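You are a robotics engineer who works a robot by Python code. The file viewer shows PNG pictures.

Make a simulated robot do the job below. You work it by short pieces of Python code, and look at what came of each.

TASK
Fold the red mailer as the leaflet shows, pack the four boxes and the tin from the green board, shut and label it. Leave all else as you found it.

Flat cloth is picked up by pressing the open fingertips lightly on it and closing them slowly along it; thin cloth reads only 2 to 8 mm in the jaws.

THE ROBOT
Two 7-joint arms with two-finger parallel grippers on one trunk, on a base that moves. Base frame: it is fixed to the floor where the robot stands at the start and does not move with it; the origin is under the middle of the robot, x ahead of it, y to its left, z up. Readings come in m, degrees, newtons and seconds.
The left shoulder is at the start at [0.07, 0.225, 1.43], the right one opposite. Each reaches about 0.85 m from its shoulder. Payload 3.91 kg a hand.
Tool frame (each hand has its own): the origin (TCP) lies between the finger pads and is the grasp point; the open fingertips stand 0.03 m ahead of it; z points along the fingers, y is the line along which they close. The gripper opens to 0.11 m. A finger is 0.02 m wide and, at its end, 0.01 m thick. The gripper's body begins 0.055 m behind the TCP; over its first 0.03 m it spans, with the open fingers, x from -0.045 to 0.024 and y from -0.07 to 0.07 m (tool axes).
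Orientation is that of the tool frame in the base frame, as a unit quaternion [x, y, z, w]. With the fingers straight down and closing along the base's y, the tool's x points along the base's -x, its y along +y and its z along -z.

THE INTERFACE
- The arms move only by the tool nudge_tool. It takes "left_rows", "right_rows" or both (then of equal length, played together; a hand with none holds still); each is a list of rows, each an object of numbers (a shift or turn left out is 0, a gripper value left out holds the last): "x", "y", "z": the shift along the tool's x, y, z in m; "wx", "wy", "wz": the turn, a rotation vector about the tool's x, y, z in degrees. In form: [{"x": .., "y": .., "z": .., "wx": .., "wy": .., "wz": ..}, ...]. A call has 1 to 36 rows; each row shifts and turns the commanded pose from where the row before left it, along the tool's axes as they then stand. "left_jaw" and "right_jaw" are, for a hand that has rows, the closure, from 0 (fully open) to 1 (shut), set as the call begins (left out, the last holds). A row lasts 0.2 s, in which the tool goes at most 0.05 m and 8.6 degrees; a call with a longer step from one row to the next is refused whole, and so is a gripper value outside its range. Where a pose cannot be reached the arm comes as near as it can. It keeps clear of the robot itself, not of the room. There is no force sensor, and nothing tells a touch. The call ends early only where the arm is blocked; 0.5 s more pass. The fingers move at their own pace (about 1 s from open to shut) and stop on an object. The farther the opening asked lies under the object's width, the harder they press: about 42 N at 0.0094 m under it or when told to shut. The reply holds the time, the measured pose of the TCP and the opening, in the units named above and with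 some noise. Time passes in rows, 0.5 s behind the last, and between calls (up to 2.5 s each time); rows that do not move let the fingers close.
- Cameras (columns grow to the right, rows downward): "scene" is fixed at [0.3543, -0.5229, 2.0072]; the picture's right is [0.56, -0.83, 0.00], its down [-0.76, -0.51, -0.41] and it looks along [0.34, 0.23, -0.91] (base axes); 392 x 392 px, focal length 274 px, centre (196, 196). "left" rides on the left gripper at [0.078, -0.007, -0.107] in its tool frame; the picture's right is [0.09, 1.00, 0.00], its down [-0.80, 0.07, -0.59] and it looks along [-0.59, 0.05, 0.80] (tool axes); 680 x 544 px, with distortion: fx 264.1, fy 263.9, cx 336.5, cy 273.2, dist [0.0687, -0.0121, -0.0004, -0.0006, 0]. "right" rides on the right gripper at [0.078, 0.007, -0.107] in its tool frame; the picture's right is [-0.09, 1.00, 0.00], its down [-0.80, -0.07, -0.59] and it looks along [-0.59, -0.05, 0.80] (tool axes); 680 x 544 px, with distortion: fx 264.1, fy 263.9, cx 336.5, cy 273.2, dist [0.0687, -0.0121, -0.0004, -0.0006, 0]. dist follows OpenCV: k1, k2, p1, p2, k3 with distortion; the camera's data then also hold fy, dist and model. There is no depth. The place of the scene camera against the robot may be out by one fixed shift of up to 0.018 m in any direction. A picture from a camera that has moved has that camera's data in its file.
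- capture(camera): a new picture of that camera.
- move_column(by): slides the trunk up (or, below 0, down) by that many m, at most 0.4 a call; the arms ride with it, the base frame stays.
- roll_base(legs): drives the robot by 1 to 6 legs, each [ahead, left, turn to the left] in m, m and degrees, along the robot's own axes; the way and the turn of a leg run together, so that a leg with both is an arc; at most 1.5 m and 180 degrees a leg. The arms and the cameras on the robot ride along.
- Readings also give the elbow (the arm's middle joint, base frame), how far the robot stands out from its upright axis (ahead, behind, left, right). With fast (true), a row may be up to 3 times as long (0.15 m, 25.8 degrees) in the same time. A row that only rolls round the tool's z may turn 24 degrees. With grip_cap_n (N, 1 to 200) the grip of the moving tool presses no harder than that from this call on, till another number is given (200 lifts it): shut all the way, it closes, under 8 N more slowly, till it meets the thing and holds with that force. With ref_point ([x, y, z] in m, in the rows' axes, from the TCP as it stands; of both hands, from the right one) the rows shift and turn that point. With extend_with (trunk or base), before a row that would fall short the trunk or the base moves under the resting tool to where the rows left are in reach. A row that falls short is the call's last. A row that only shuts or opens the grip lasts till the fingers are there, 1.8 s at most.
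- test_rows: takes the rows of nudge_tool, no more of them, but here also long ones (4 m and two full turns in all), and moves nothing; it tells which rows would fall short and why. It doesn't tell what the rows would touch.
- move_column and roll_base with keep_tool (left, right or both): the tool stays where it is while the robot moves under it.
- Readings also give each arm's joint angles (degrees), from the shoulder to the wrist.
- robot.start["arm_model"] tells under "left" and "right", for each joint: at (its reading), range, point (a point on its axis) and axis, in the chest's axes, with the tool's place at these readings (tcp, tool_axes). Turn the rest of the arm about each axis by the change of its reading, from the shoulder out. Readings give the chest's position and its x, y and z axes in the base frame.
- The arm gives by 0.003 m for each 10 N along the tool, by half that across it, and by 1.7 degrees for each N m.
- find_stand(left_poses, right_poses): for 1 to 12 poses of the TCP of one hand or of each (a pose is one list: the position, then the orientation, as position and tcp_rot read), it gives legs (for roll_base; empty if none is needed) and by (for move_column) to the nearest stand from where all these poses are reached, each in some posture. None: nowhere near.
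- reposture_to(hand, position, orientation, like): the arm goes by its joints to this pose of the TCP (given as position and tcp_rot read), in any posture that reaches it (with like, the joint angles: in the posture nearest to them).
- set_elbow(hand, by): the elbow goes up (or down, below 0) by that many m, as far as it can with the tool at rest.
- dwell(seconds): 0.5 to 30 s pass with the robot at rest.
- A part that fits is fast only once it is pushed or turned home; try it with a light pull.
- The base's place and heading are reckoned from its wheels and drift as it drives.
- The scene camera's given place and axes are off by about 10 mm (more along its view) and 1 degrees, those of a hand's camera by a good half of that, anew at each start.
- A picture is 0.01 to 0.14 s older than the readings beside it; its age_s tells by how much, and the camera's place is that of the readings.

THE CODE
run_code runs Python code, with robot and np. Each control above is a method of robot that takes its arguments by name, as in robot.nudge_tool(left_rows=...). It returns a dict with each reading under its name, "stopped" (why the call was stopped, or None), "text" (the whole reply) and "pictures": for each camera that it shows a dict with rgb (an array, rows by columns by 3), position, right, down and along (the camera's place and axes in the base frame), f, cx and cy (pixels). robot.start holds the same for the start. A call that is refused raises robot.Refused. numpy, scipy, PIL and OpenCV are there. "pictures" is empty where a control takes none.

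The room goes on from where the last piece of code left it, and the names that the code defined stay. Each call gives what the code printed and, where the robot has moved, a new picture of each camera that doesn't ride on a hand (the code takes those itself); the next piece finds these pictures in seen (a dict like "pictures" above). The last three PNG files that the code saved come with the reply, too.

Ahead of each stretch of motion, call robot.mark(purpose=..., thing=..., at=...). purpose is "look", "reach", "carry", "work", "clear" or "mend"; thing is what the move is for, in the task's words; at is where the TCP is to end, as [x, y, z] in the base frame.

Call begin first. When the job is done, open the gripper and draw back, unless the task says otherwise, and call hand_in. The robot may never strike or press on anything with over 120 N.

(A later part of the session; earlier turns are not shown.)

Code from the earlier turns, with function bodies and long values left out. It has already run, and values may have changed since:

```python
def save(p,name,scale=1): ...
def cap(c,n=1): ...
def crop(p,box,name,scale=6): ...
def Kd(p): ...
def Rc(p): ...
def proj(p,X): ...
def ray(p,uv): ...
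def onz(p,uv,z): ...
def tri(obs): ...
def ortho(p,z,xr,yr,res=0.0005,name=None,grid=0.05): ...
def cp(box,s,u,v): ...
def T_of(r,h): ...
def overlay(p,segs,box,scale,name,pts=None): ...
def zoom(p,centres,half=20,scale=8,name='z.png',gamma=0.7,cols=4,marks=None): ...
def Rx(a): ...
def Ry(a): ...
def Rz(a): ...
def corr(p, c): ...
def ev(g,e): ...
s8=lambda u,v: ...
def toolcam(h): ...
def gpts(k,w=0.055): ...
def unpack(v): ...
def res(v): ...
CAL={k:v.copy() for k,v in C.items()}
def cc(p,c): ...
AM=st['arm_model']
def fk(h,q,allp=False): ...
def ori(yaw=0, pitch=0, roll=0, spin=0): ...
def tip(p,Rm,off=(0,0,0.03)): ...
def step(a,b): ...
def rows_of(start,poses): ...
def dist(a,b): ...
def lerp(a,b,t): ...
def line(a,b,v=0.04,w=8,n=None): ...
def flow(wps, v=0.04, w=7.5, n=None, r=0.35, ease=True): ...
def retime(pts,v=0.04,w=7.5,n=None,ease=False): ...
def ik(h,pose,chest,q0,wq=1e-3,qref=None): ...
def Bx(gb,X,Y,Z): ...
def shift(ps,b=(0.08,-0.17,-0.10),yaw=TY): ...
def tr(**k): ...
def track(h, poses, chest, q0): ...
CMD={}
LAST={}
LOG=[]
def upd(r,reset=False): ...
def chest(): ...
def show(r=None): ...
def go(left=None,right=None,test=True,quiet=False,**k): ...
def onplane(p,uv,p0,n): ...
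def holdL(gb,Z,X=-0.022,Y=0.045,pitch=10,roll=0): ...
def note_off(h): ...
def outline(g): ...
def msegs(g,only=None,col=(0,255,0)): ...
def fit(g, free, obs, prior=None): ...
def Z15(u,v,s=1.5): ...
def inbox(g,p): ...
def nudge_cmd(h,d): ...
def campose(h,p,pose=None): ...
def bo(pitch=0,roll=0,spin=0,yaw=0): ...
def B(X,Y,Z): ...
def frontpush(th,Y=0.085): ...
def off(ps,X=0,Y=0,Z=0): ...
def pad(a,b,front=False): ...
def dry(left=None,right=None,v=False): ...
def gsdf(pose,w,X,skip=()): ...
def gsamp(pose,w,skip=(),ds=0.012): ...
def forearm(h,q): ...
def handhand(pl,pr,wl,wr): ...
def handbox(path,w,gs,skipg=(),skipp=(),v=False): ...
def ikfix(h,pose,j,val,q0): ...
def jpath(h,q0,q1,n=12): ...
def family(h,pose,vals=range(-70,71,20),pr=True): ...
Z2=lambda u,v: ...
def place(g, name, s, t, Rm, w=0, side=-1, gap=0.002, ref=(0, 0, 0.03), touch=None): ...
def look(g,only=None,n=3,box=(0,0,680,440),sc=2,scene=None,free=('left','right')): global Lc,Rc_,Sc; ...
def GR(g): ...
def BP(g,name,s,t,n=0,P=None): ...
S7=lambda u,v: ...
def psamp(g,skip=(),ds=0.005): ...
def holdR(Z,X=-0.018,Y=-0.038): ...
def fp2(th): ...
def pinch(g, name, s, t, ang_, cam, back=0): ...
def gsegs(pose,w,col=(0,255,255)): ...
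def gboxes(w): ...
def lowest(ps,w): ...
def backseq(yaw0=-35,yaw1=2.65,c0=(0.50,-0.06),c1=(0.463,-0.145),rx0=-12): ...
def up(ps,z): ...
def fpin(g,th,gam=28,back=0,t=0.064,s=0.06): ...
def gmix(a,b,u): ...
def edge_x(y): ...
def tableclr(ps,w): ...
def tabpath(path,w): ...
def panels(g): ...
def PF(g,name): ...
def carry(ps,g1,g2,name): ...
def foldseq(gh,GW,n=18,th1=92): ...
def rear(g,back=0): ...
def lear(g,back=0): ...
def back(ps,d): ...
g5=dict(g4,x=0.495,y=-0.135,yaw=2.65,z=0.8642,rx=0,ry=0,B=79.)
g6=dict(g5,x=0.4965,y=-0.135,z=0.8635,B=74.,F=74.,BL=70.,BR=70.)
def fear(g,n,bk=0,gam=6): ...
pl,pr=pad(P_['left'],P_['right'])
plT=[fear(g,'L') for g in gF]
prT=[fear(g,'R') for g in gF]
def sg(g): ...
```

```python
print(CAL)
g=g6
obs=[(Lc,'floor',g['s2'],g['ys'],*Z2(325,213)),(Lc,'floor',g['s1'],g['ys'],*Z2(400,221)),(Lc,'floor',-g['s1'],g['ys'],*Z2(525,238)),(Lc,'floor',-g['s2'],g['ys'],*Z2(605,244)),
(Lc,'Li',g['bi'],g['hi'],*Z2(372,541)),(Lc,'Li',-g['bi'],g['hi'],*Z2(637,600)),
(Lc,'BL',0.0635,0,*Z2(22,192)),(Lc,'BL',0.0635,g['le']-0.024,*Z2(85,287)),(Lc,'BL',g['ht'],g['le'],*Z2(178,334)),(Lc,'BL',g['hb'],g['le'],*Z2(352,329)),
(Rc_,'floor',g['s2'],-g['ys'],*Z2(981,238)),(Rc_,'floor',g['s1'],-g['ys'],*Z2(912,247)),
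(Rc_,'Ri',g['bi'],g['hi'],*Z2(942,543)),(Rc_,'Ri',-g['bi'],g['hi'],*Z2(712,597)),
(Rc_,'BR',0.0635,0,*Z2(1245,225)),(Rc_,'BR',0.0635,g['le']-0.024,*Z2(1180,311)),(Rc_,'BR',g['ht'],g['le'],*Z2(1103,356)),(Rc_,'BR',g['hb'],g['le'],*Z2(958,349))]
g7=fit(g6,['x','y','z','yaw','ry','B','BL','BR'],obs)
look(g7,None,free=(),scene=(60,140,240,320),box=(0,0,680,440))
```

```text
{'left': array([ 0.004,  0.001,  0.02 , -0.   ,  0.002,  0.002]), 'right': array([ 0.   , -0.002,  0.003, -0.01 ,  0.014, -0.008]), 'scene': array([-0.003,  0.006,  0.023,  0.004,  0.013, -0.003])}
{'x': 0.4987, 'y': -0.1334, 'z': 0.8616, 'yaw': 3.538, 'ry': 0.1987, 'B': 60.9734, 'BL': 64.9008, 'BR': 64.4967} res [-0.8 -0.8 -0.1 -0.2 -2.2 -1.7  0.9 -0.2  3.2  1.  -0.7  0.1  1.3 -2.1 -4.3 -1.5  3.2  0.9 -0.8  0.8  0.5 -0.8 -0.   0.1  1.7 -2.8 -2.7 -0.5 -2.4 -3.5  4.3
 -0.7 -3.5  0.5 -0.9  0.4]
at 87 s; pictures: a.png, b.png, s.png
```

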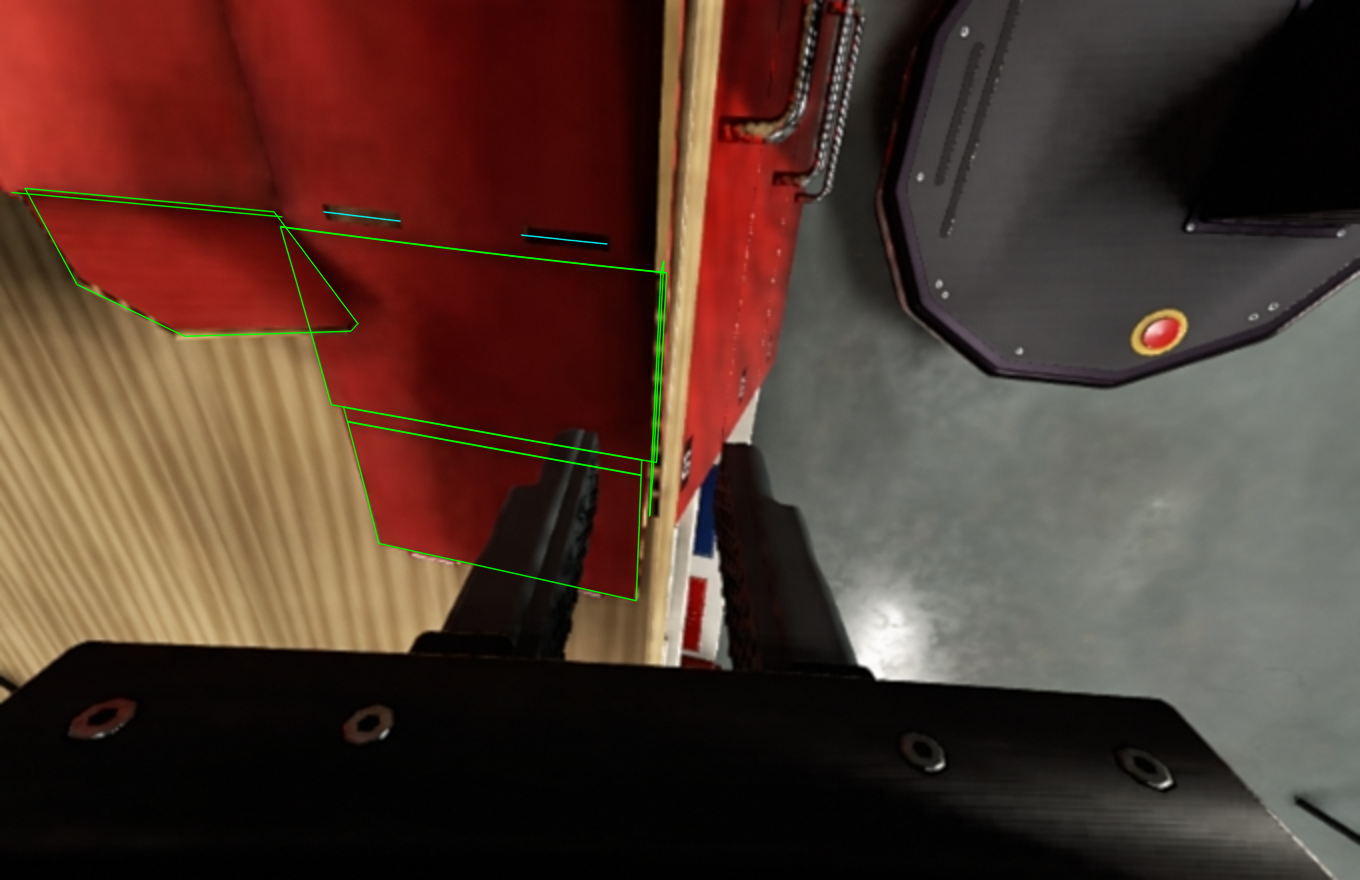

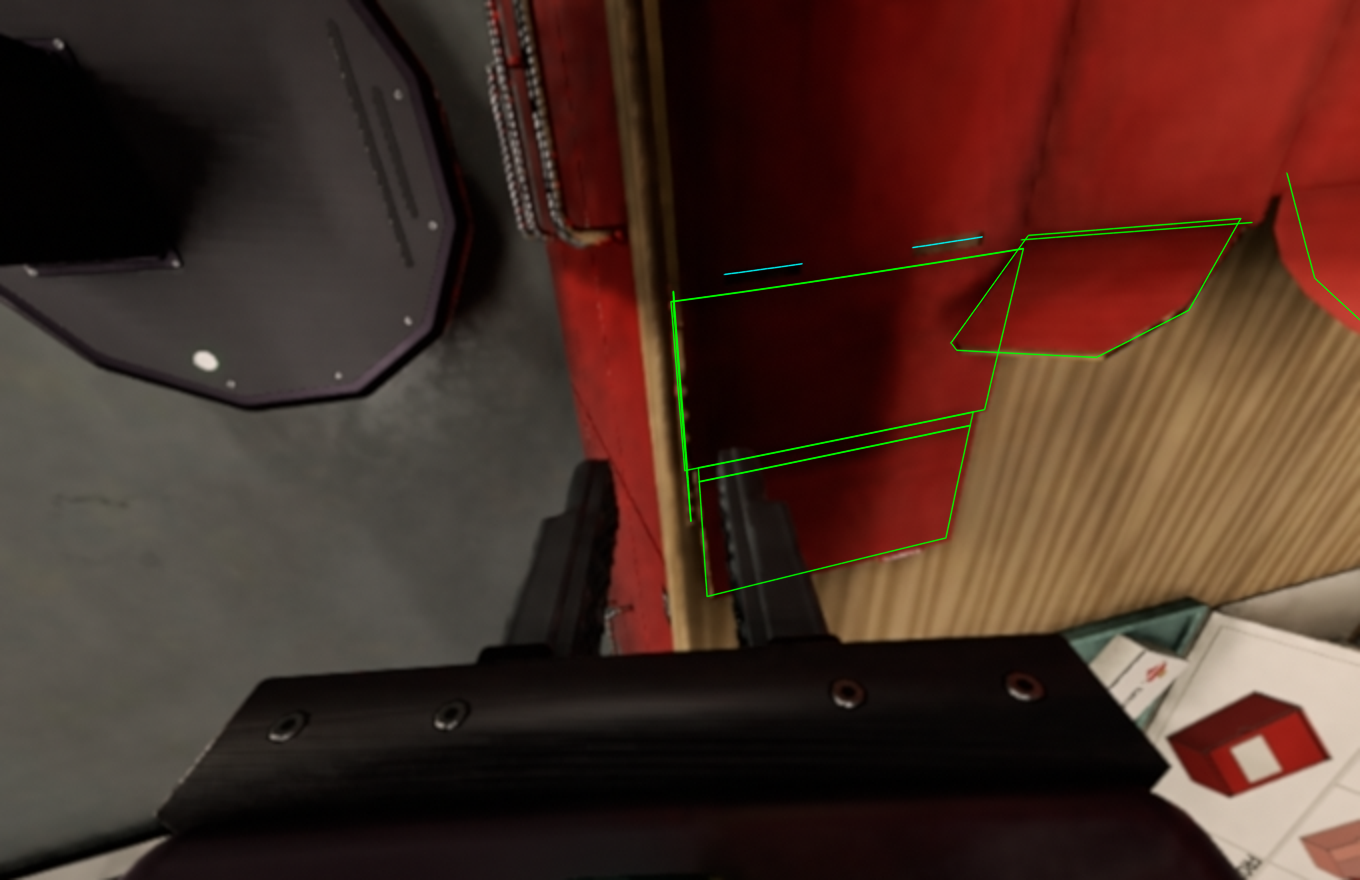

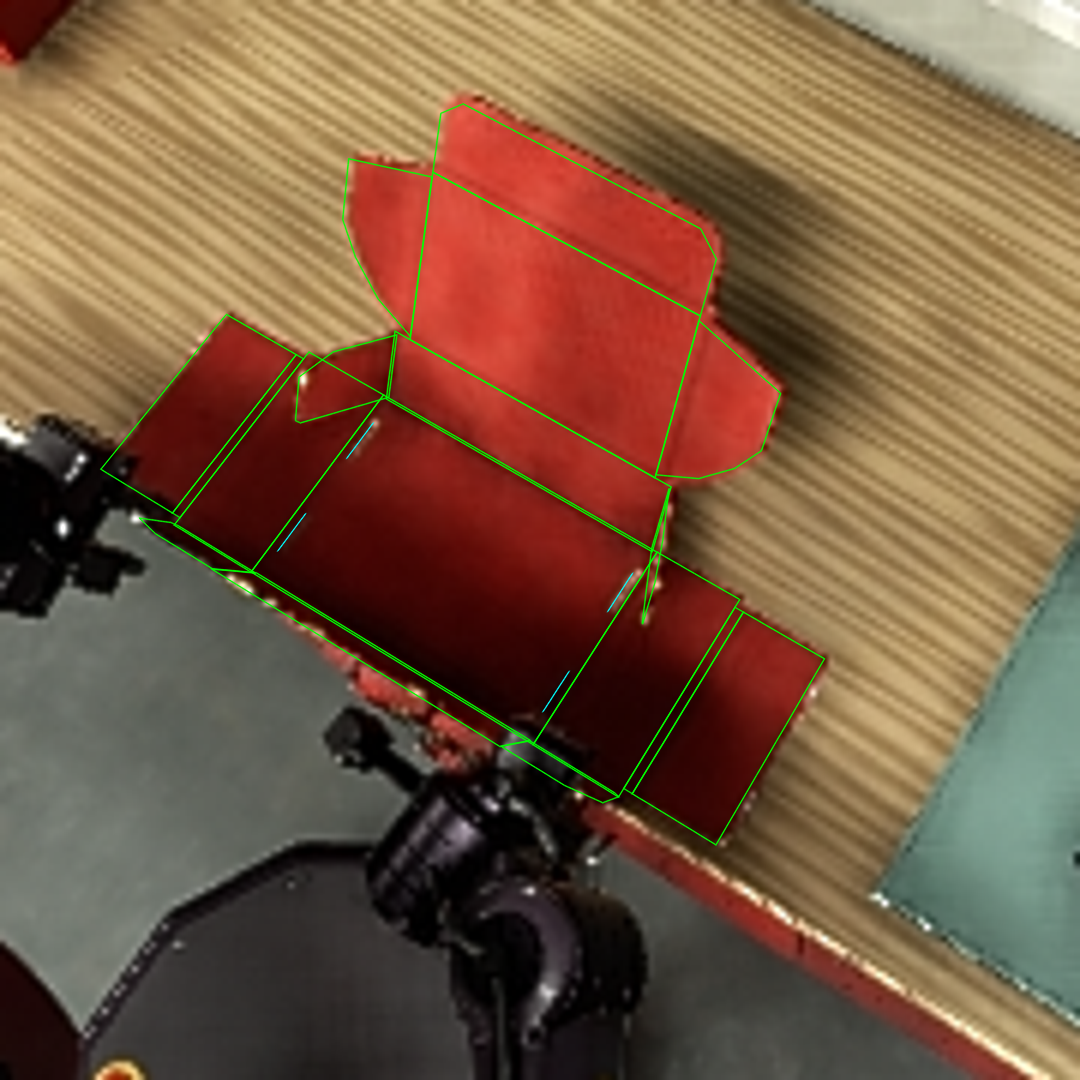

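```python
def simear(B0,mu,e0=65,v=False):
    # quasi-static: wall angle B, ear angle e, rim angle p1; inner wall angle phi imposed. w inward from the outer wall's inner face, h above the rim crease
    kB,ke,kr=0.9,0.25,0.55; r=np.radians
    pts=[(0.0635,t) for t in (0.02,0.03,0.04,0.048)]+[(0.048,0.072),(0.02,0.072)]
    def P(q):
        B,e=q[0],q[1]; o=[]
        for s,t in pts: o.append((0.0776+s*np.cos(B)-t*np.sin(e)*np.sin(B),0.0017-t*np.cos(e),s*np.sin(B)+t*np.sin(e)*np.cos(B)-0.0665))
        return np.array(o)
    def loc(q,phi):
        X=P(q); p1=q[2]; a=np.array([np.sin(p1),np.cos(p1)])*0.005; d=np.array([np.sin(phi),np.cos(phi)]); out=[]
        for x,w,h in X:
            p=np.array([w,h]); d1=np.array([np.sin(p1),np.cos(p1)])
            n1=np.array([d1[1],-d1[0]]); n2=np.array([d[1],-d[0]])
            far=0 if x<0.0713 else 1
            out+= [(w-0.0015,x,h),(p@n1+far,x,p@d1),((p-a)@n2+far,x,(p-a)@d)]
        return np.array(out)
    q=np.array([r(B0),r(90),0.]); N=np.zeros(len(pts)*3); prev=loc(q,0); em=e0; res=[]; m1=m2=0
    from scipy.optimize import minimize
    for ph in np.arange(2,181,2.):
        phi=r(ph)
        for it in range(4):
            def E(x):
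                L=loc(x,phi); pen=np.minimum(L[:,0],0)
                return 1e3*(0.5*kB*(x[0]-r(B0))**2+0.5*ke*(x[1]-r(e0))**2+0.5*kr*0.45*(x[2]**2+(phi-x[2])**2)+0.5*4e4*(pen**2).sum()+mu*(N*np.sqrt(((L[:,1:]-prev[:,1:])**2).sum(1)+1e-10)).sum())
            q=minimize(E,q,method='BFGS').x; L=loc(q,phi); N=0.5*N+0.5*(-4e4*np.minimum(L[:,0],0))
        prev=L
        if ph%20==0: res.append((int(ph),*np.degrees(q).round(0),round(N.sum(),1)))
    print(B0,mu,[tuple(map(float,x)) for x in res])
for B0 in (61,74):
    for mu in (0.3,0.5): simear(B0,mu)
```

```text
61 0.3 [(20.0, 61.0, 92.0, 8.0, 2.9), (40.0, 62.0, 97.0, 18.0, 4.5), (60.0, 63.0, 104.0, 26.0, 8.9), (80.0, 69.0, 116.0, 33.0, 24.9), (100.0, 85.0, 123.0, 40.0, 28.0), (120.0, 81.0, 93.0, 51.0, 19.3), (140.0, 82.0, 93.0, 58.0, 28.7), (160.0, 82.0, 93.0, 65.0, 33.2), (180.0, 85.0, 93.0, 81.0, 22.5)]
61 0.5 [(20.0, 61.0, 92.0, 8.0, 3.1), (40.0, 62.0, 97.0, 18.0, 5.4), (60.0, 63.0, 104.0, 25.0, 13.7), (80.0, 65.0, 110.0, 24.0, 98.6), (100.0, 66.0, 112.0, 16.0, 678.7), (120.0, 67.0, 115.0, 18.0, 1484.1), (140.0, 72.0, 91.0, 19.0, 334.7), (160.0, 73.0, 91.0, 25.0, 164.8), (180.0, 73.0, 91.0, 28.0, 162.5)]
74 0.3 [(20.0, 74.0, 90.0, 9.0, 2.6), (40.0, 75.0, 92.0, 18.0, 3.6), (60.0, 76.0, 95.0, 27.0, 5.4), (80.0, 80.0, 92.0, 37.0, 7.1), (100.0, 81.0, 92.0, 46.0, 9.5), (120.0, 82.0, 93.0, 55.0, 10.9), (140.0, 83.0, 93.0, 65.0, 10.5), (160.0, 84.0, 94.0, 75.0, 8.4), (180.0, 86.0, 90.0, 89.0, 8.3)]
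74 0.5 [(20.0, 74.0, 90.0, 9.0, 2.7), (40.0, 74.0, 92.0, 18.0, 4.4), (60.0, 75.0, 95.0, 26.0, 9.0), (80.0, 77.0, 97.0, 30.0, 32.1), (100.0, 77.0, 98.0, 25.0, 118.8), (120.0, 82.0, 93.0, 55.0, 9.2), (140.0, 82.0, 93.0, 60.0, 20.7), (160.0, 83.0, 93.0, 65.0, 29.2), (180.0, 83.0, 93.0, 71.0, 65.1)]
at 87 s; pictures: none, as the robot has not moved
```

```python
g7=dict(g7,z=0.863,ry=0)
# descend and fold
dl_=line(CMD['left'],fear(g7,'L'),v=0.02); dr_=line(CMD['right'],fear(g7,'R'),n=len(dl_))
gU=[];gD=[]
n=17
for i in range(1,n+1):
    u=i/n; gU.append(dict(g7,FL=136*u,FR=136*u,F=74+4*min(1,2*u),x=g7['x']+0.006*u,yaw=g7['yaw']+(2.65-g7['yaw'])*u))
for i in range(1,10):
    u=i/9; gD.append(dict(gU[-1],FL=136-66*u,FR=136-66*u,F=78-3*u,x=gU[-1]['x']+(0.456-gU[-1]['x'])*u))
pU={n:[fear(g,n) for g in gU] for n in 'LR'}; pD={n:[fear(g,n) for g in gD] for n in 'LR'}
dry(dl_+pU['L']+pD['L'],dr_+pU['R']+pD['R'])
handhand(dl_+pU['L']+pD['L'],dr_+pU['R']+pD['R'],0.003,0.003)
handbox(pU['L']+pD['L'],0.003,gU+gD,skipp=('FL',)); handbox(pU['R']+pD['R'],0.003,gU+gD,skipp=('FR',))
g8=dict(gD[-1],F=74,FL=65,FR=65)
qe={h:track(h,d+pU[n]+pD[n],chest(),LAST[h+'_joint angles'])[-1][:7] for h,n,d in (('left','L',dl_),('right','R',dr_))}
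def flp(g,n,ang=-45,cam=1,bk=0,s=-0.066,t=0.052): return pinch(g,n+'i',s,t,ang,cam,bk)
for ang in (-30,-45,-60):
  for cam in (1,-1):
    for h,n in (('left','L'),('right','R')):
        a=pD[n][-1]
        path=flow([a,back(a,0.06),up(flp(g8,n,ang,cam,0.07),0.03),flp(g8,n,ang,cam,0.04),flp(g8,n,ang,cam)])
        m=len(path)
        path+=[flp(dict(g8,L=t,R=t,x=g8['x']+0.06*max(0,t-15)/75),n,ang,cam) for t in np.linspace(7.5,90,12)]
        q=track(h,path,chest(),qe[h]); print(ang,cam,h,m,'grasp',q[m-1].round(0),'end',q[-1].round(0),'min',q.min(0).round(0)[[1,5]],'max',q.max(0).round(0)[[3,6,7]])
```

```text
every row is in reach
left 29 end [  4.  40. -43. 109. -61. -60. 130.   0.] min [-20.  28. -60.  94. -78. -62.  87.   0.] max [ 27.  40. -20. 120. -32. -57. 170.   0.]
right 29 end [  7.  35. -46. 107. -63. -64. 134.   0.] min [-17.  23. -63.  91. -80. -65.  92.   0.] max [ 29.  37. -26. 120. -31. -59. 170.   0.]
hands (np.float64(0.019), 19, 'body', 'body')
box (0.009, 16, 'fin', 'F') table (0.051, 3, 'fin')
box (0.008, 16, 'fin', 'F') table (0.051, 1, 'fin')
-30 1 left 26 grasp [  4.  22. -56.  16.  63.  94. -10.   0.] end [  73.   42. -120.  120.  -42.  -58.  -30.    0.] min [ 22. -66.] max [126. 139.   0.]
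-30 1 right 26 grasp [  3.  23. -65.  20.  72.  83.  -6.   0.] end [  68.   37. -112.  118.  -52.  -61.  -23.    0.] min [ 23. -71.] max [125. 145.   0.]
-30 -1 left 16 grasp [ -0.  40. -49.  45. -17.  78.  98.   0.] end [  1.  47. -53. 122.   0. -69.  65.   0.] min [ 39. -69.] max [124. 138.   0.]
-30 -1 right 16 grasp [ -4.  39. -47.  52. -13.  73. 100.   0.] end [  8.  44. -62. 120.   7. -73.  64.   0.] min [ 33. -73.] max [124. 143.   0.]
-45 1 left 25 grasp [ -0.  21. -57.  18.  78.  76.  -2.   0.] end [  35.   48. -108.  118.   56.  -62. -130.    0.] min [ 21. -68.] max [126. 140.   0.]
-45 1 right 25 grasp [  22.   -1. -147.   28.  -84. -115.  172.  216.] end [  12.   -5. -147.    2.  -84. -115.  172.  396.] min [  -5. -115.] max [124. 172. 396.]
-45 -1 left 16 grasp [-14.  37. -37.  55.   5.  69. 114.   0.] end [-13.  37. -55. 119.  48. -47.  18.   0.] min [ 37. -62.] max [124. 138.   0.]
-45 -1 right 16 grasp [-15.  36. -41.  59.  13.  65. 117.   0.] end [ -7.  33. -62. 116.  57. -49.  13.   0.] min [ 33. -67.] max [124. 143.   0.]
-60 1 left 24 grasp [  19.    0. -147.   21.  -84. -115.  172.  161.] end [  13.   -1. -147.    2.  -84. -115.  172.  393.] min [  -2. -115.] max [125. 172. 393.]
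-60 1 right 24 grasp [ -1.   5. 147.   2. -84. -85. 172. 113.] end [ -66.  -22.  147.    2.  -84. -115.  172.  715.] min [ -23. -115.] max [123. 172. 768.]
-60 -1 left 16 grasp [-21.  31. -34.  59.  27.  61. 126.   0.] end [-18.  34. -55. 113.  54. -25.  15.   0.] min [ 31. -62.] max [125. 138.   0.]
-60 -1 right 16 grasp [-19.  30. -42.  60.  37.  56. 131.   0.] end [-12.  31. -64. 111.  61. -27.  13.   0.] min [ 30. -67.] max [125. 142.   0.]
at 87 s; pictures: scene
```

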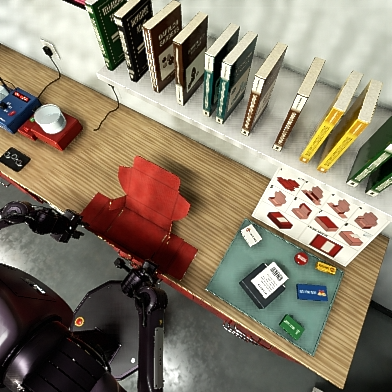

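```python
robot.mark(purpose='reach',thing='front ears of the red mailer',at=[float(v) for v in dr_[-1][0]])
go(dl_,dr_,quiet=True)
go([CMD['left']],[CMD['right']],left_jaw=1,right_jaw=1)
print(LAST['left_gripper_width'],LAST['right_gripper_width'])
look(g7,None,free=(),scene=None,box=(0,0,680,440))
```

```text
EXTRA ["left joints allow a turn about the tool's z of: [360.0, -90.0]", "right joints allow a turn about the tool's z of: [90.0, -360.0]"]
EXTRA ["left joints allow a turn about the tool's z of: [360.0, -90.0]", "right joints allow a turn about the tool's z of: [90.0, -360.0]"]
left pos [0.397 0.017 0.91 ] meas-cmd mm [-0.7  0.7 -1. ] deg [ 0.1  0.1 -0.1] w 0.0017 q [-22  32 -21 113 -29 -59 153]
right pos [ 0.415 -0.294  0.91 ] meas-cmd mm [-1.4  0.2 -1.2] deg [0.  0.  0.2] w 0.0021 q [-18  32 -27 112 -27 -60 154]
t 89.6 stopped None base [0.0785, -0.167, 2.9] chest [0.0824, -0.166, 1.4312]
0.0017 0.0021
at 90 s; pictures: scene, a.png, b.png
```

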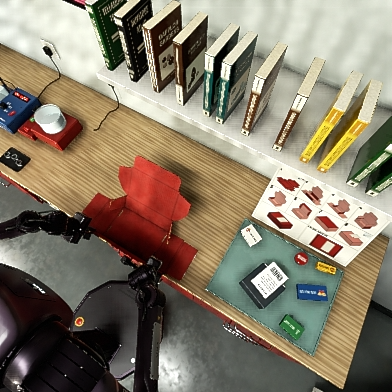

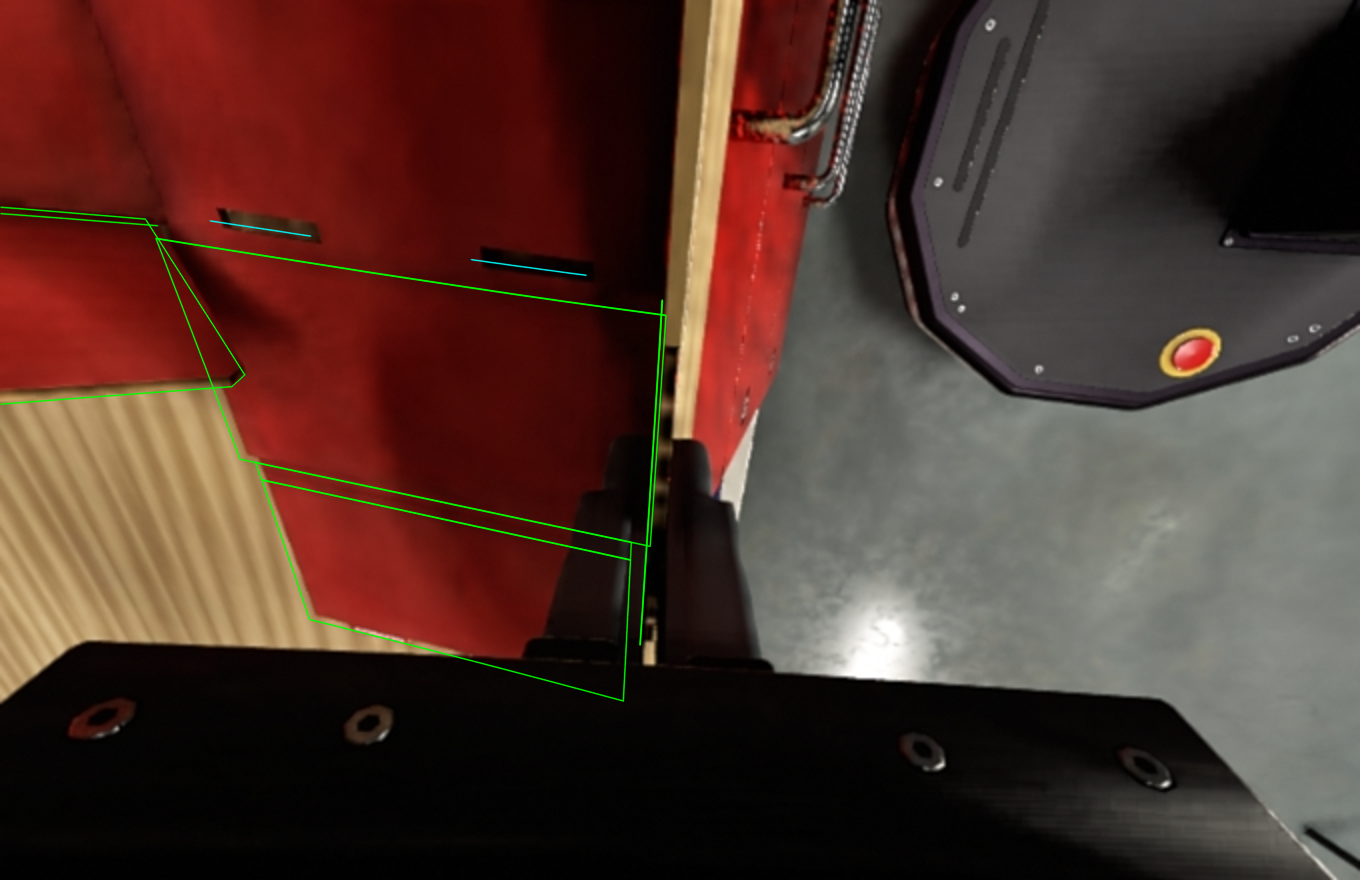

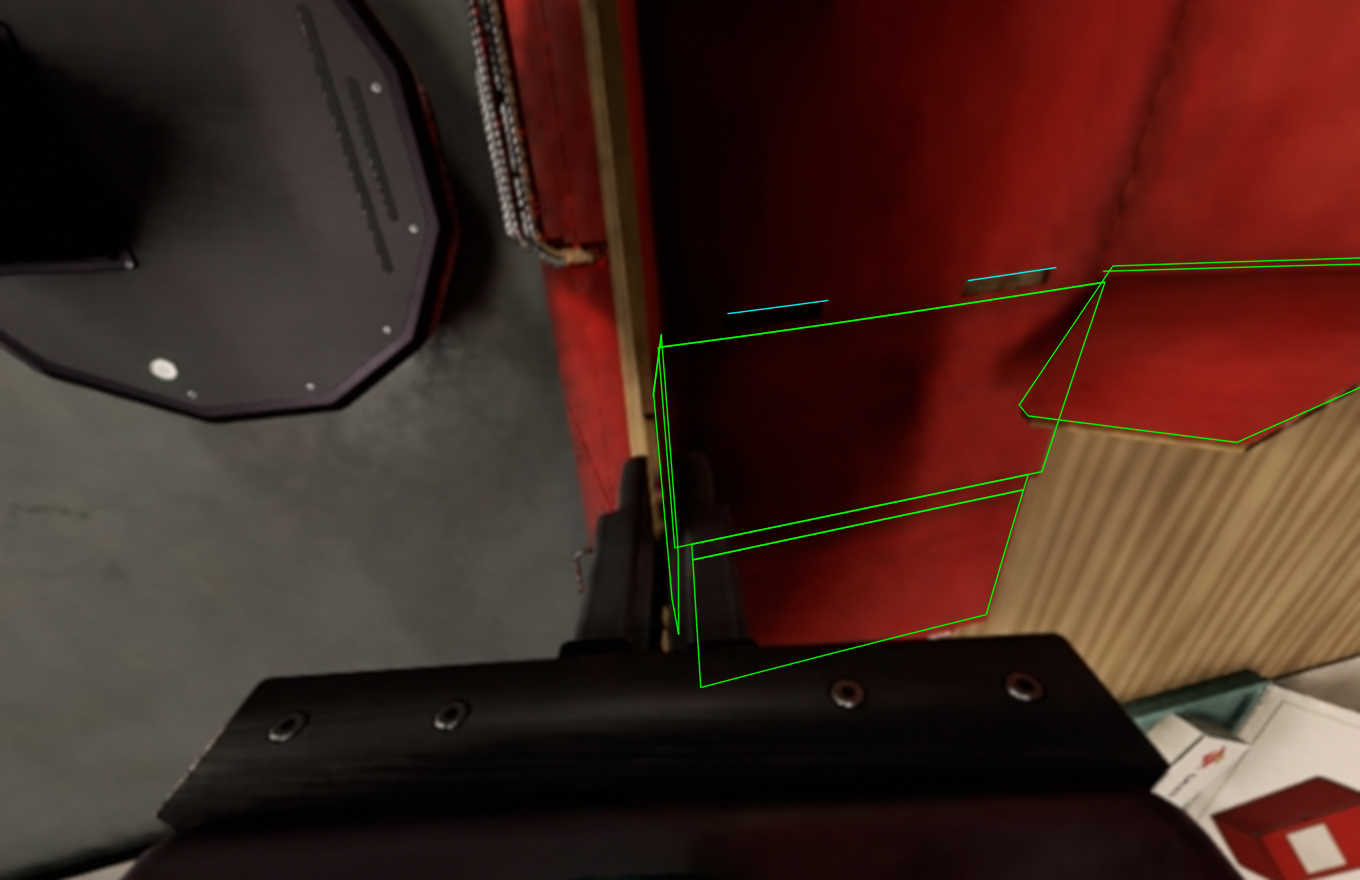

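```python
robot.mark(purpose='work',thing='front ears of the red mailer',at=[float(v) for v in pU['R'][-1][0]])
go(pU['L'],pU['R'])
look(gU[-1],None,free=(),scene=(60,140,240,320),box=(0,0,680,440))
```

```text
EXTRA ["left joints allow a turn about the tool's z of: [310.0, -260.0]", "right joints allow a turn about the tool's z of: [260.0, -310.0]"]
left pos [ 0.441 -0.05   0.916] meas-cmd mm [ 1.5 -0.1 -1.6] deg [ 0.  -0.2 -0. ] w 0.0017 q [ 18  26 -50  95 -77 -68  80]
right pos [ 0.447 -0.221  0.917] meas-cmd mm [-0.7  2.1 -0.6] deg [ 0.1 -0.1  0.1] w 0.0021 q [ 21  21 -53  92 -80 -70  84]
t 93.5 stopped None base [0.0785, -0.167, 2.9] chest [0.0843, -0.1674, 1.4307]
at 93 s; pictures: scene, a.png, b.png, s.png
```

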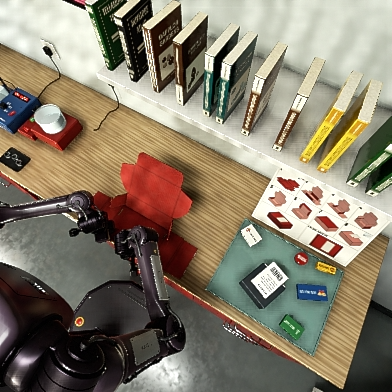

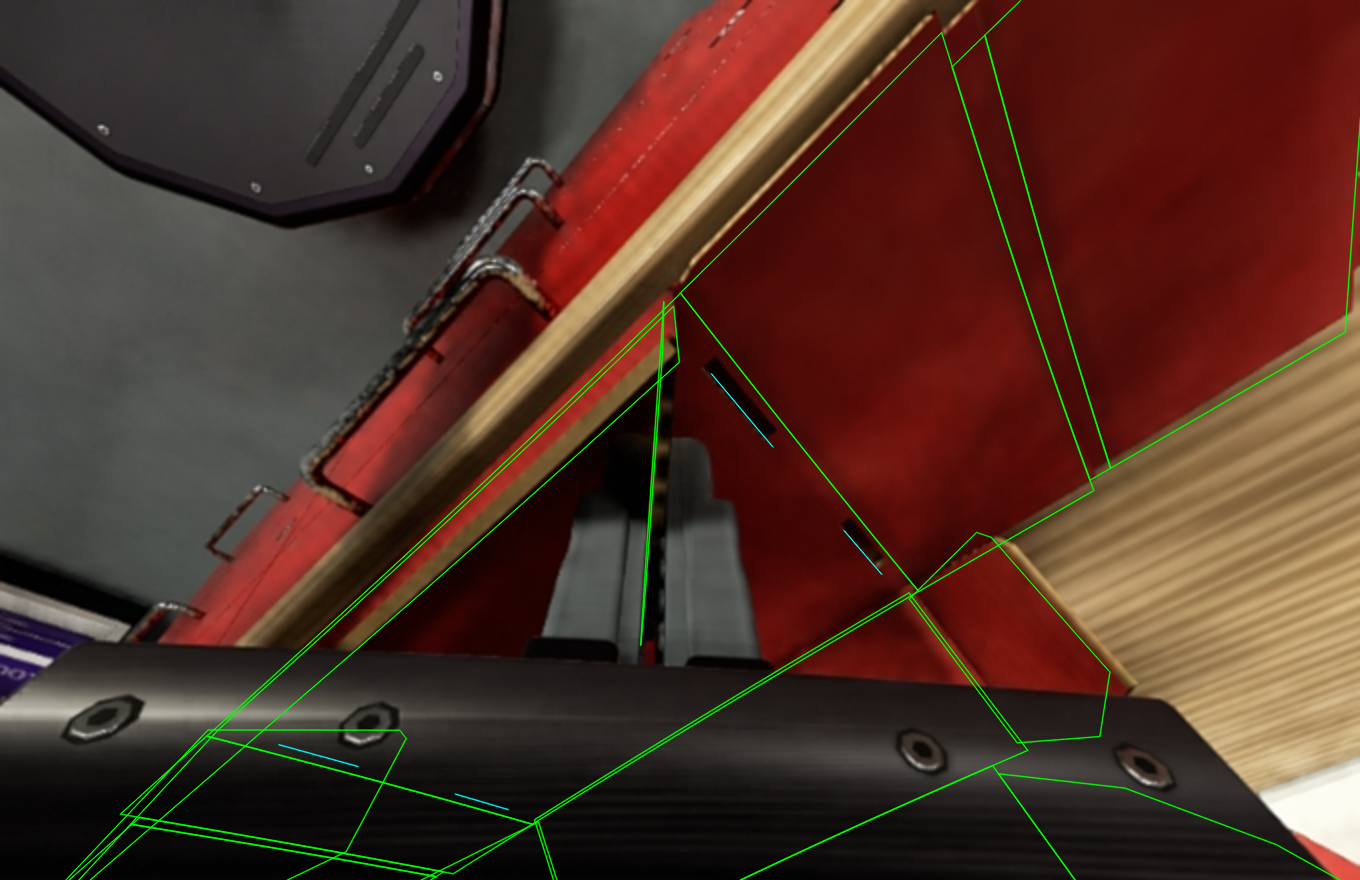

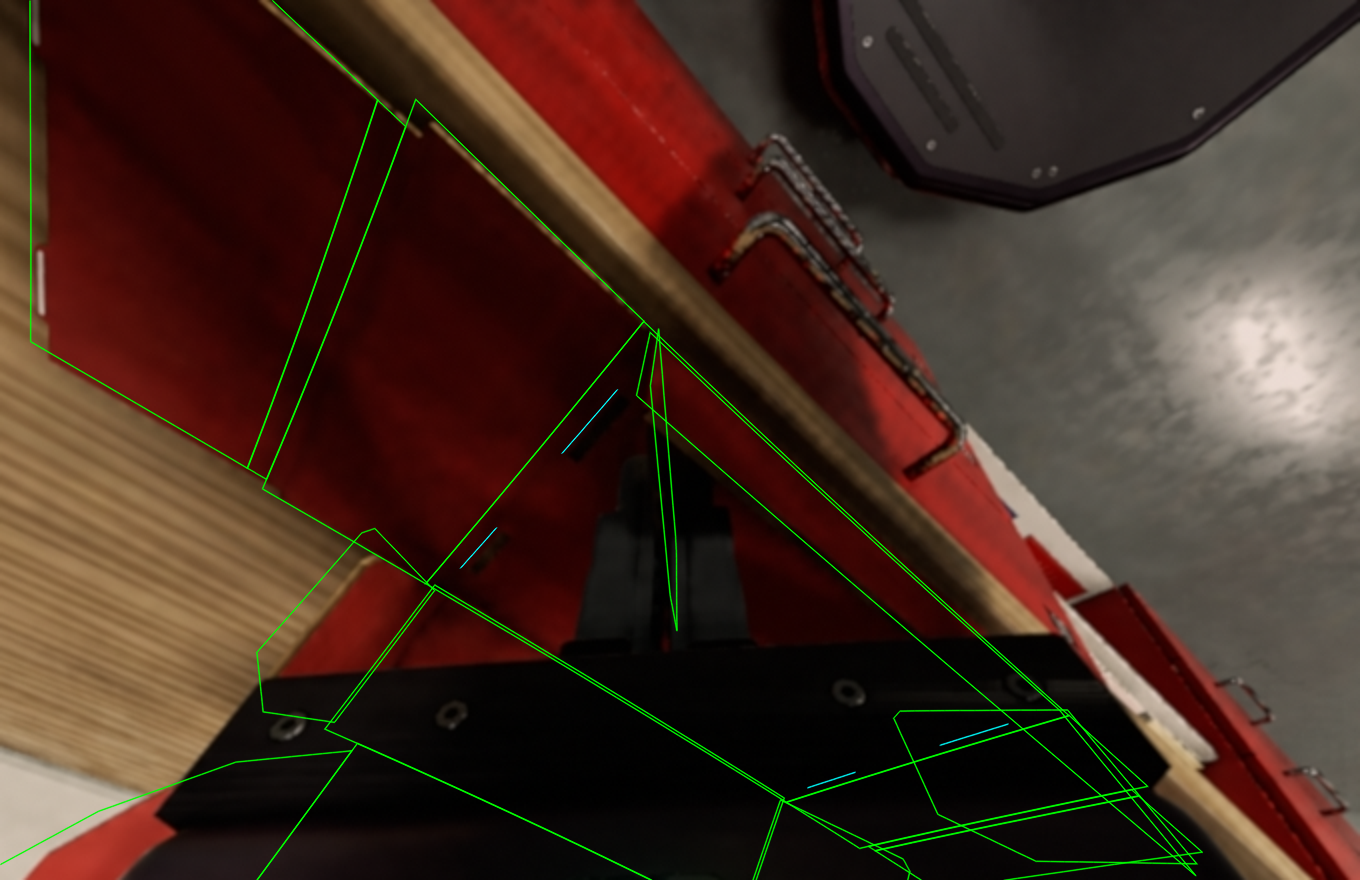

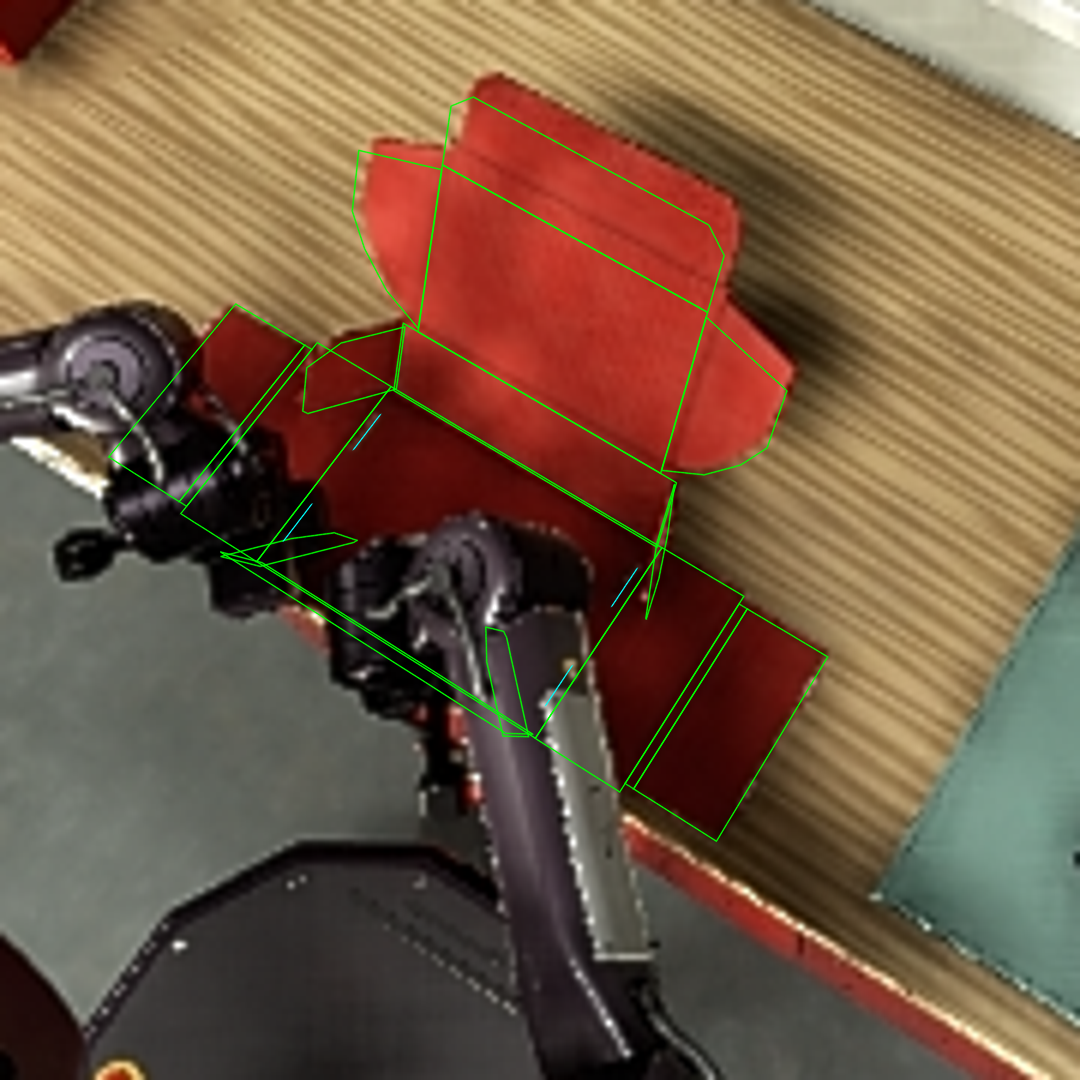

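```python
g=gU[-1]; bx=(60,140,240,320)
S=lambda u,v: cp(bx,6,u,v)
obs=[(Sc,'T',g['al']-0.015,g['th'],*S(497,73)),(Sc,'T',0.015-g['al'],g['th'],*S(730,195)),(Sc,'DL',g['dl']-0.004,0,*S(458,147)),(Sc,'DL',g['d2'],g['dh'],*S(375,140)),(Sc,'DR',g['d2'],g['dh'],*S(795,372)),(Sc,'DR',g['dl']-0.004,0,*S(727,295))]
a=fit(g,['B'],obs)
obs2=[(Lc,'BL',g['hb'],g['le'],*Z2(1015,540)),(Lc,'BL',g['ht'],g['le'],*Z2(1135,688)),(Rc_,'BR',g['hb'],g['le'],*Z2(362,562))]
b=fit(g,['B','BL','BR'],obs2)
print(LAST['clock'])
import time
for i in range(3):
    p=robot.capture(camera='scene'); print(p['clock'] if 'clock' in p else p['text'][:100])
print(len(LOG))
zoom(cap('scene',4),(110,140,210,240),10,'s.png') if False else None
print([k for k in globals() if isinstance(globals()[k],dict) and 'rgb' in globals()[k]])
```

```text
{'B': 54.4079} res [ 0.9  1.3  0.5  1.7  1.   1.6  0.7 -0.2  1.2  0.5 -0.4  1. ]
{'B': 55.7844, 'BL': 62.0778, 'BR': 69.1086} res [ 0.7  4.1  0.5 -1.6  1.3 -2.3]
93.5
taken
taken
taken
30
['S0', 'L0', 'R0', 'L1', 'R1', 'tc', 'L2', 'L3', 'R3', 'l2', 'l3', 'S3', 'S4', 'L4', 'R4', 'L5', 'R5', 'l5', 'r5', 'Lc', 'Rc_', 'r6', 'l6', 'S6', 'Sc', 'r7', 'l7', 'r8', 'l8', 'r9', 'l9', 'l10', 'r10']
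at 93 s; pictures: none, as the robot has not moved
```

```python
r=robot.dwell(seconds=2.5); upd(r); show(r)
look(dict(gU[-1],B=55),None,free=(),scene=(60,140,240,320),box=(0,0,680,440))
```

```text
left pos [ 0.441 -0.05   0.916] meas-cmd mm [ 1.1 -0.2 -1.6] deg [-0. -0. -0.] w 0.0017 q [ 18  26 -50  95 -77 -68  80]
right pos [ 0.447 -0.221  0.917] meas-cmd mm [-0.8  2.  -0.6] deg [0.1 0.  0.1] w 0.0021 q [ 21  21 -53  92 -79 -70  84]
t 96.0 stopped None base [0.0785, -0.167, 2.9] chest [0.084, -0.1675, 1.4307]
at 96 s; pictures: scene, a.png, b.png, s.png
```

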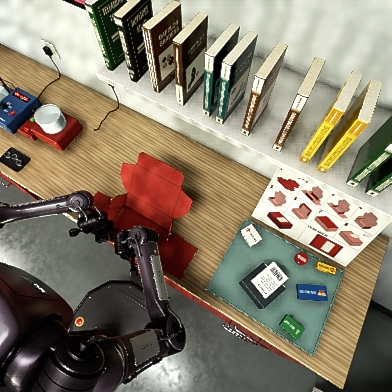

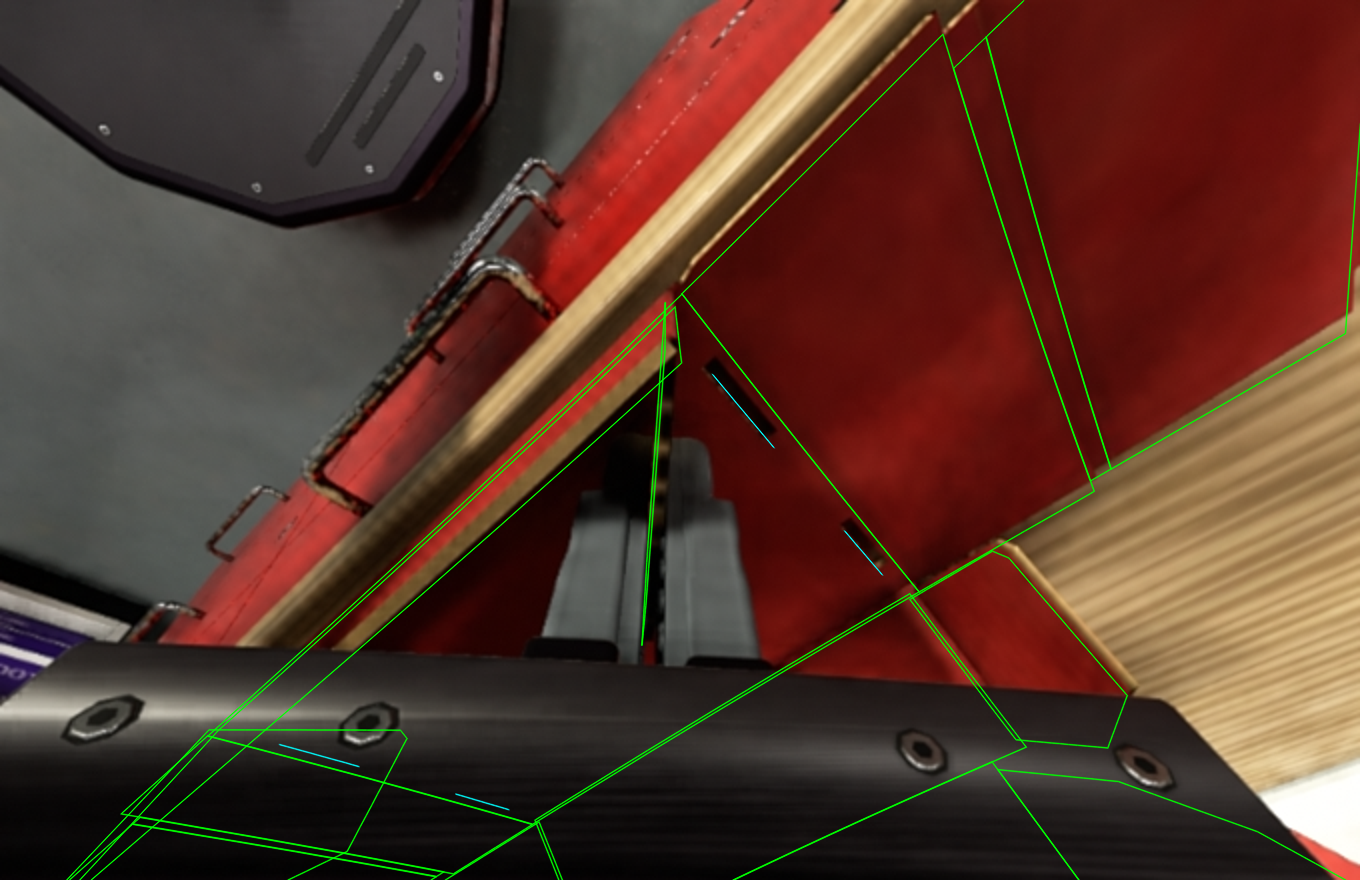

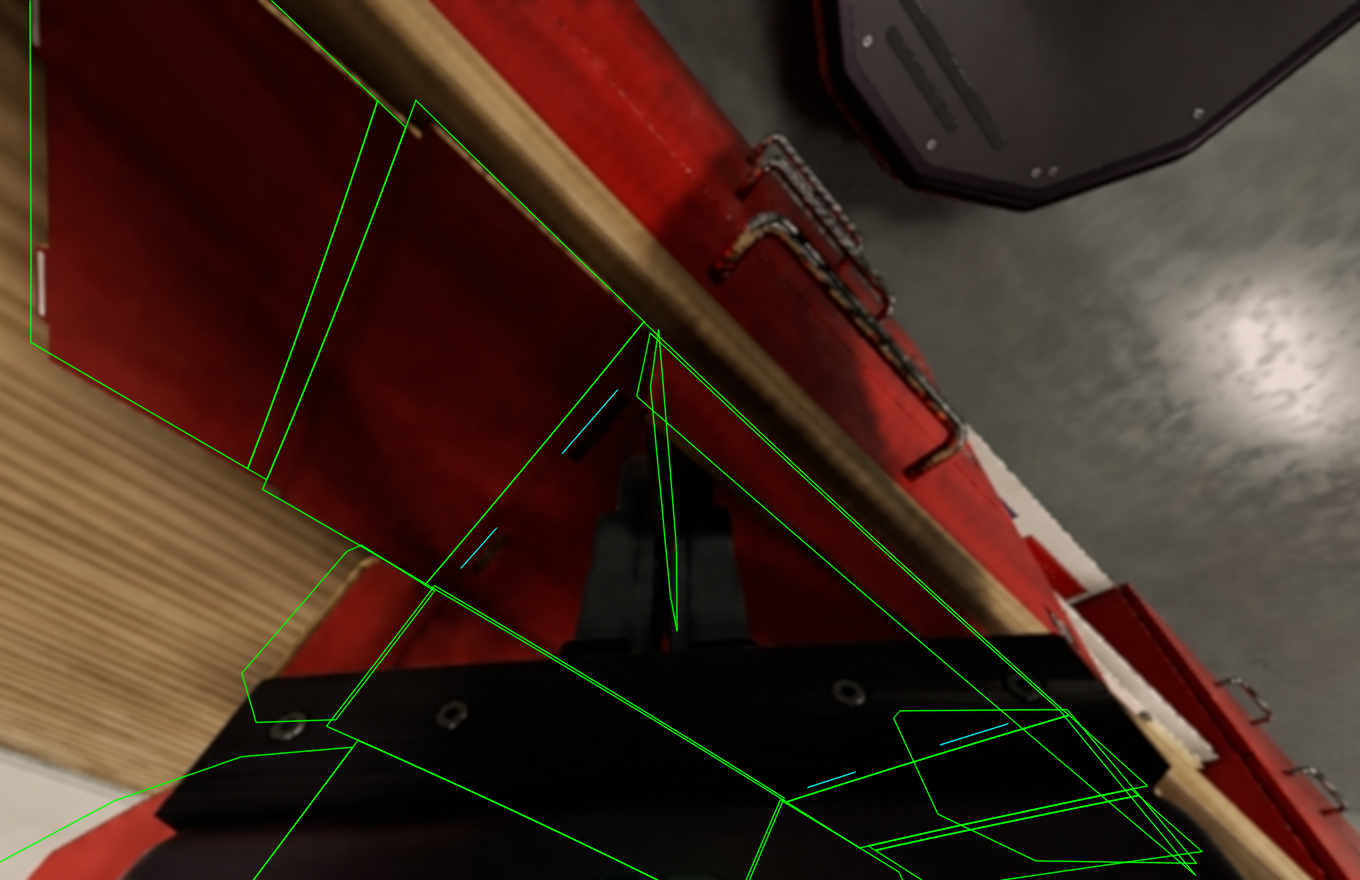

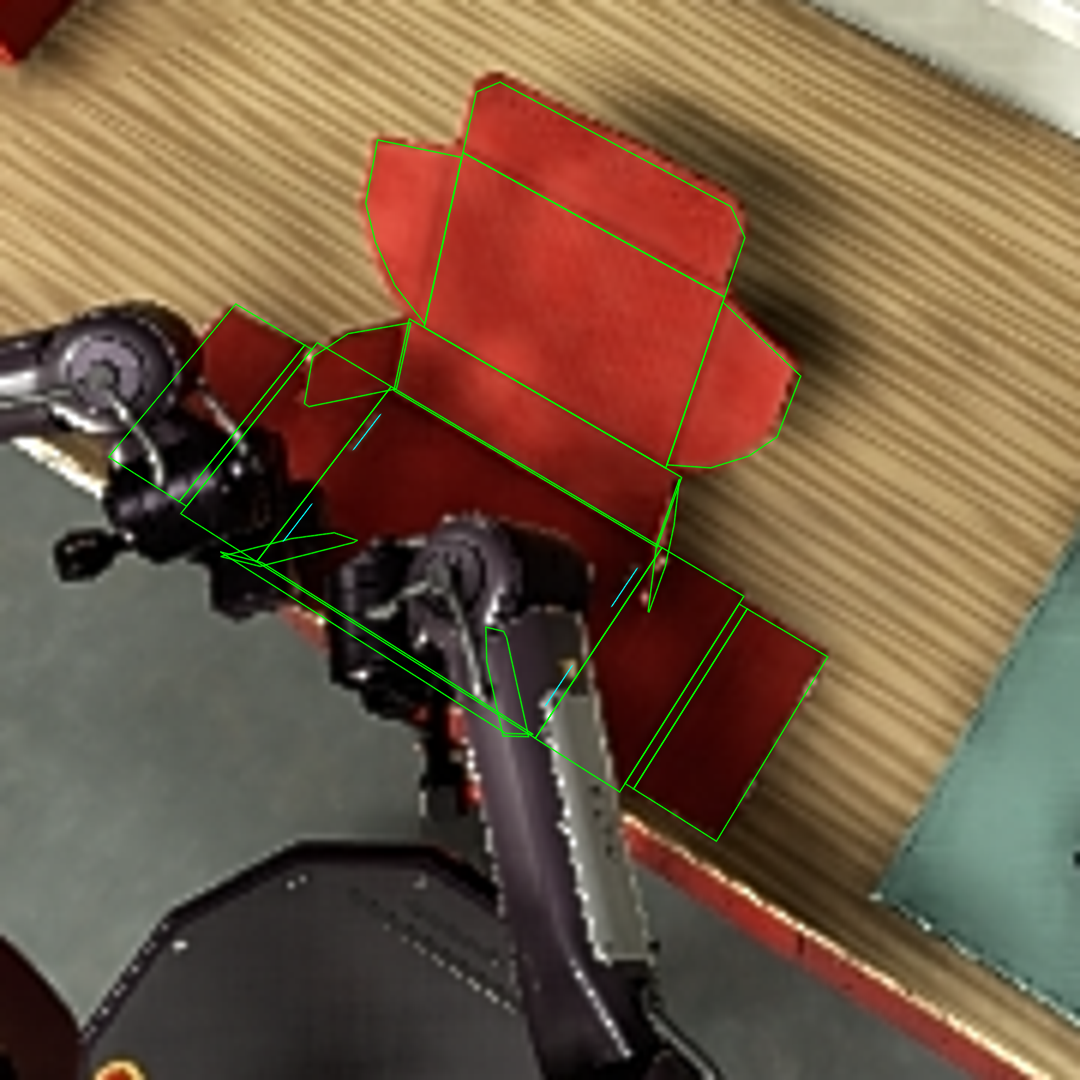

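```python
gD=[]
for i,u in enumerate([0.08,0.21,0.35,0.49,0.63,0.77,0.91,1.0]):
    gD.append(dict(gU[-1],B=55,FL=136-58*u,FR=136-58*u,F=78-3*u,x=gU[-1]['x']+(0.456-gU[-1]['x'])*u))
pD={n:[fear(g,n) for g in gD] for n in 'LR'}
robot.mark(purpose='work',thing='front ears of the red mailer',at=[float(v) for v in pD['R'][-1][0]])
go(pD['L'],pD['R'])
look(gD[-1],None,free=(),scene=(60,140,240,320),box=(0,0,680,440))
```

```text
EXTRA ["left joints allow a turn about the tool's z of: [350.0, -200.0]", "right joints allow a turn about the tool's z of: [200.0, -360.0]"]
left pos [ 0.398 -0.012  0.921] meas-cmd mm [ 0.4  0.3 -0.6] deg [ 0.1 -0.   0. ] w 0.0017 q [ -3  34 -34 109 -60 -66 113]
right pos [ 0.407 -0.257  0.922] meas-cmd mm [-1.   2.   0.1] deg [ 0.1  0.1 -0. ] w 0.0021 q [  0  30 -39 107 -61 -70 117]
t 97.9 stopped None base [0.0785, -0.167, 2.9] chest [0.0826, -0.1695, 1.4314]
at 98 s; pictures: scene, a.png, b.png, s.png
```

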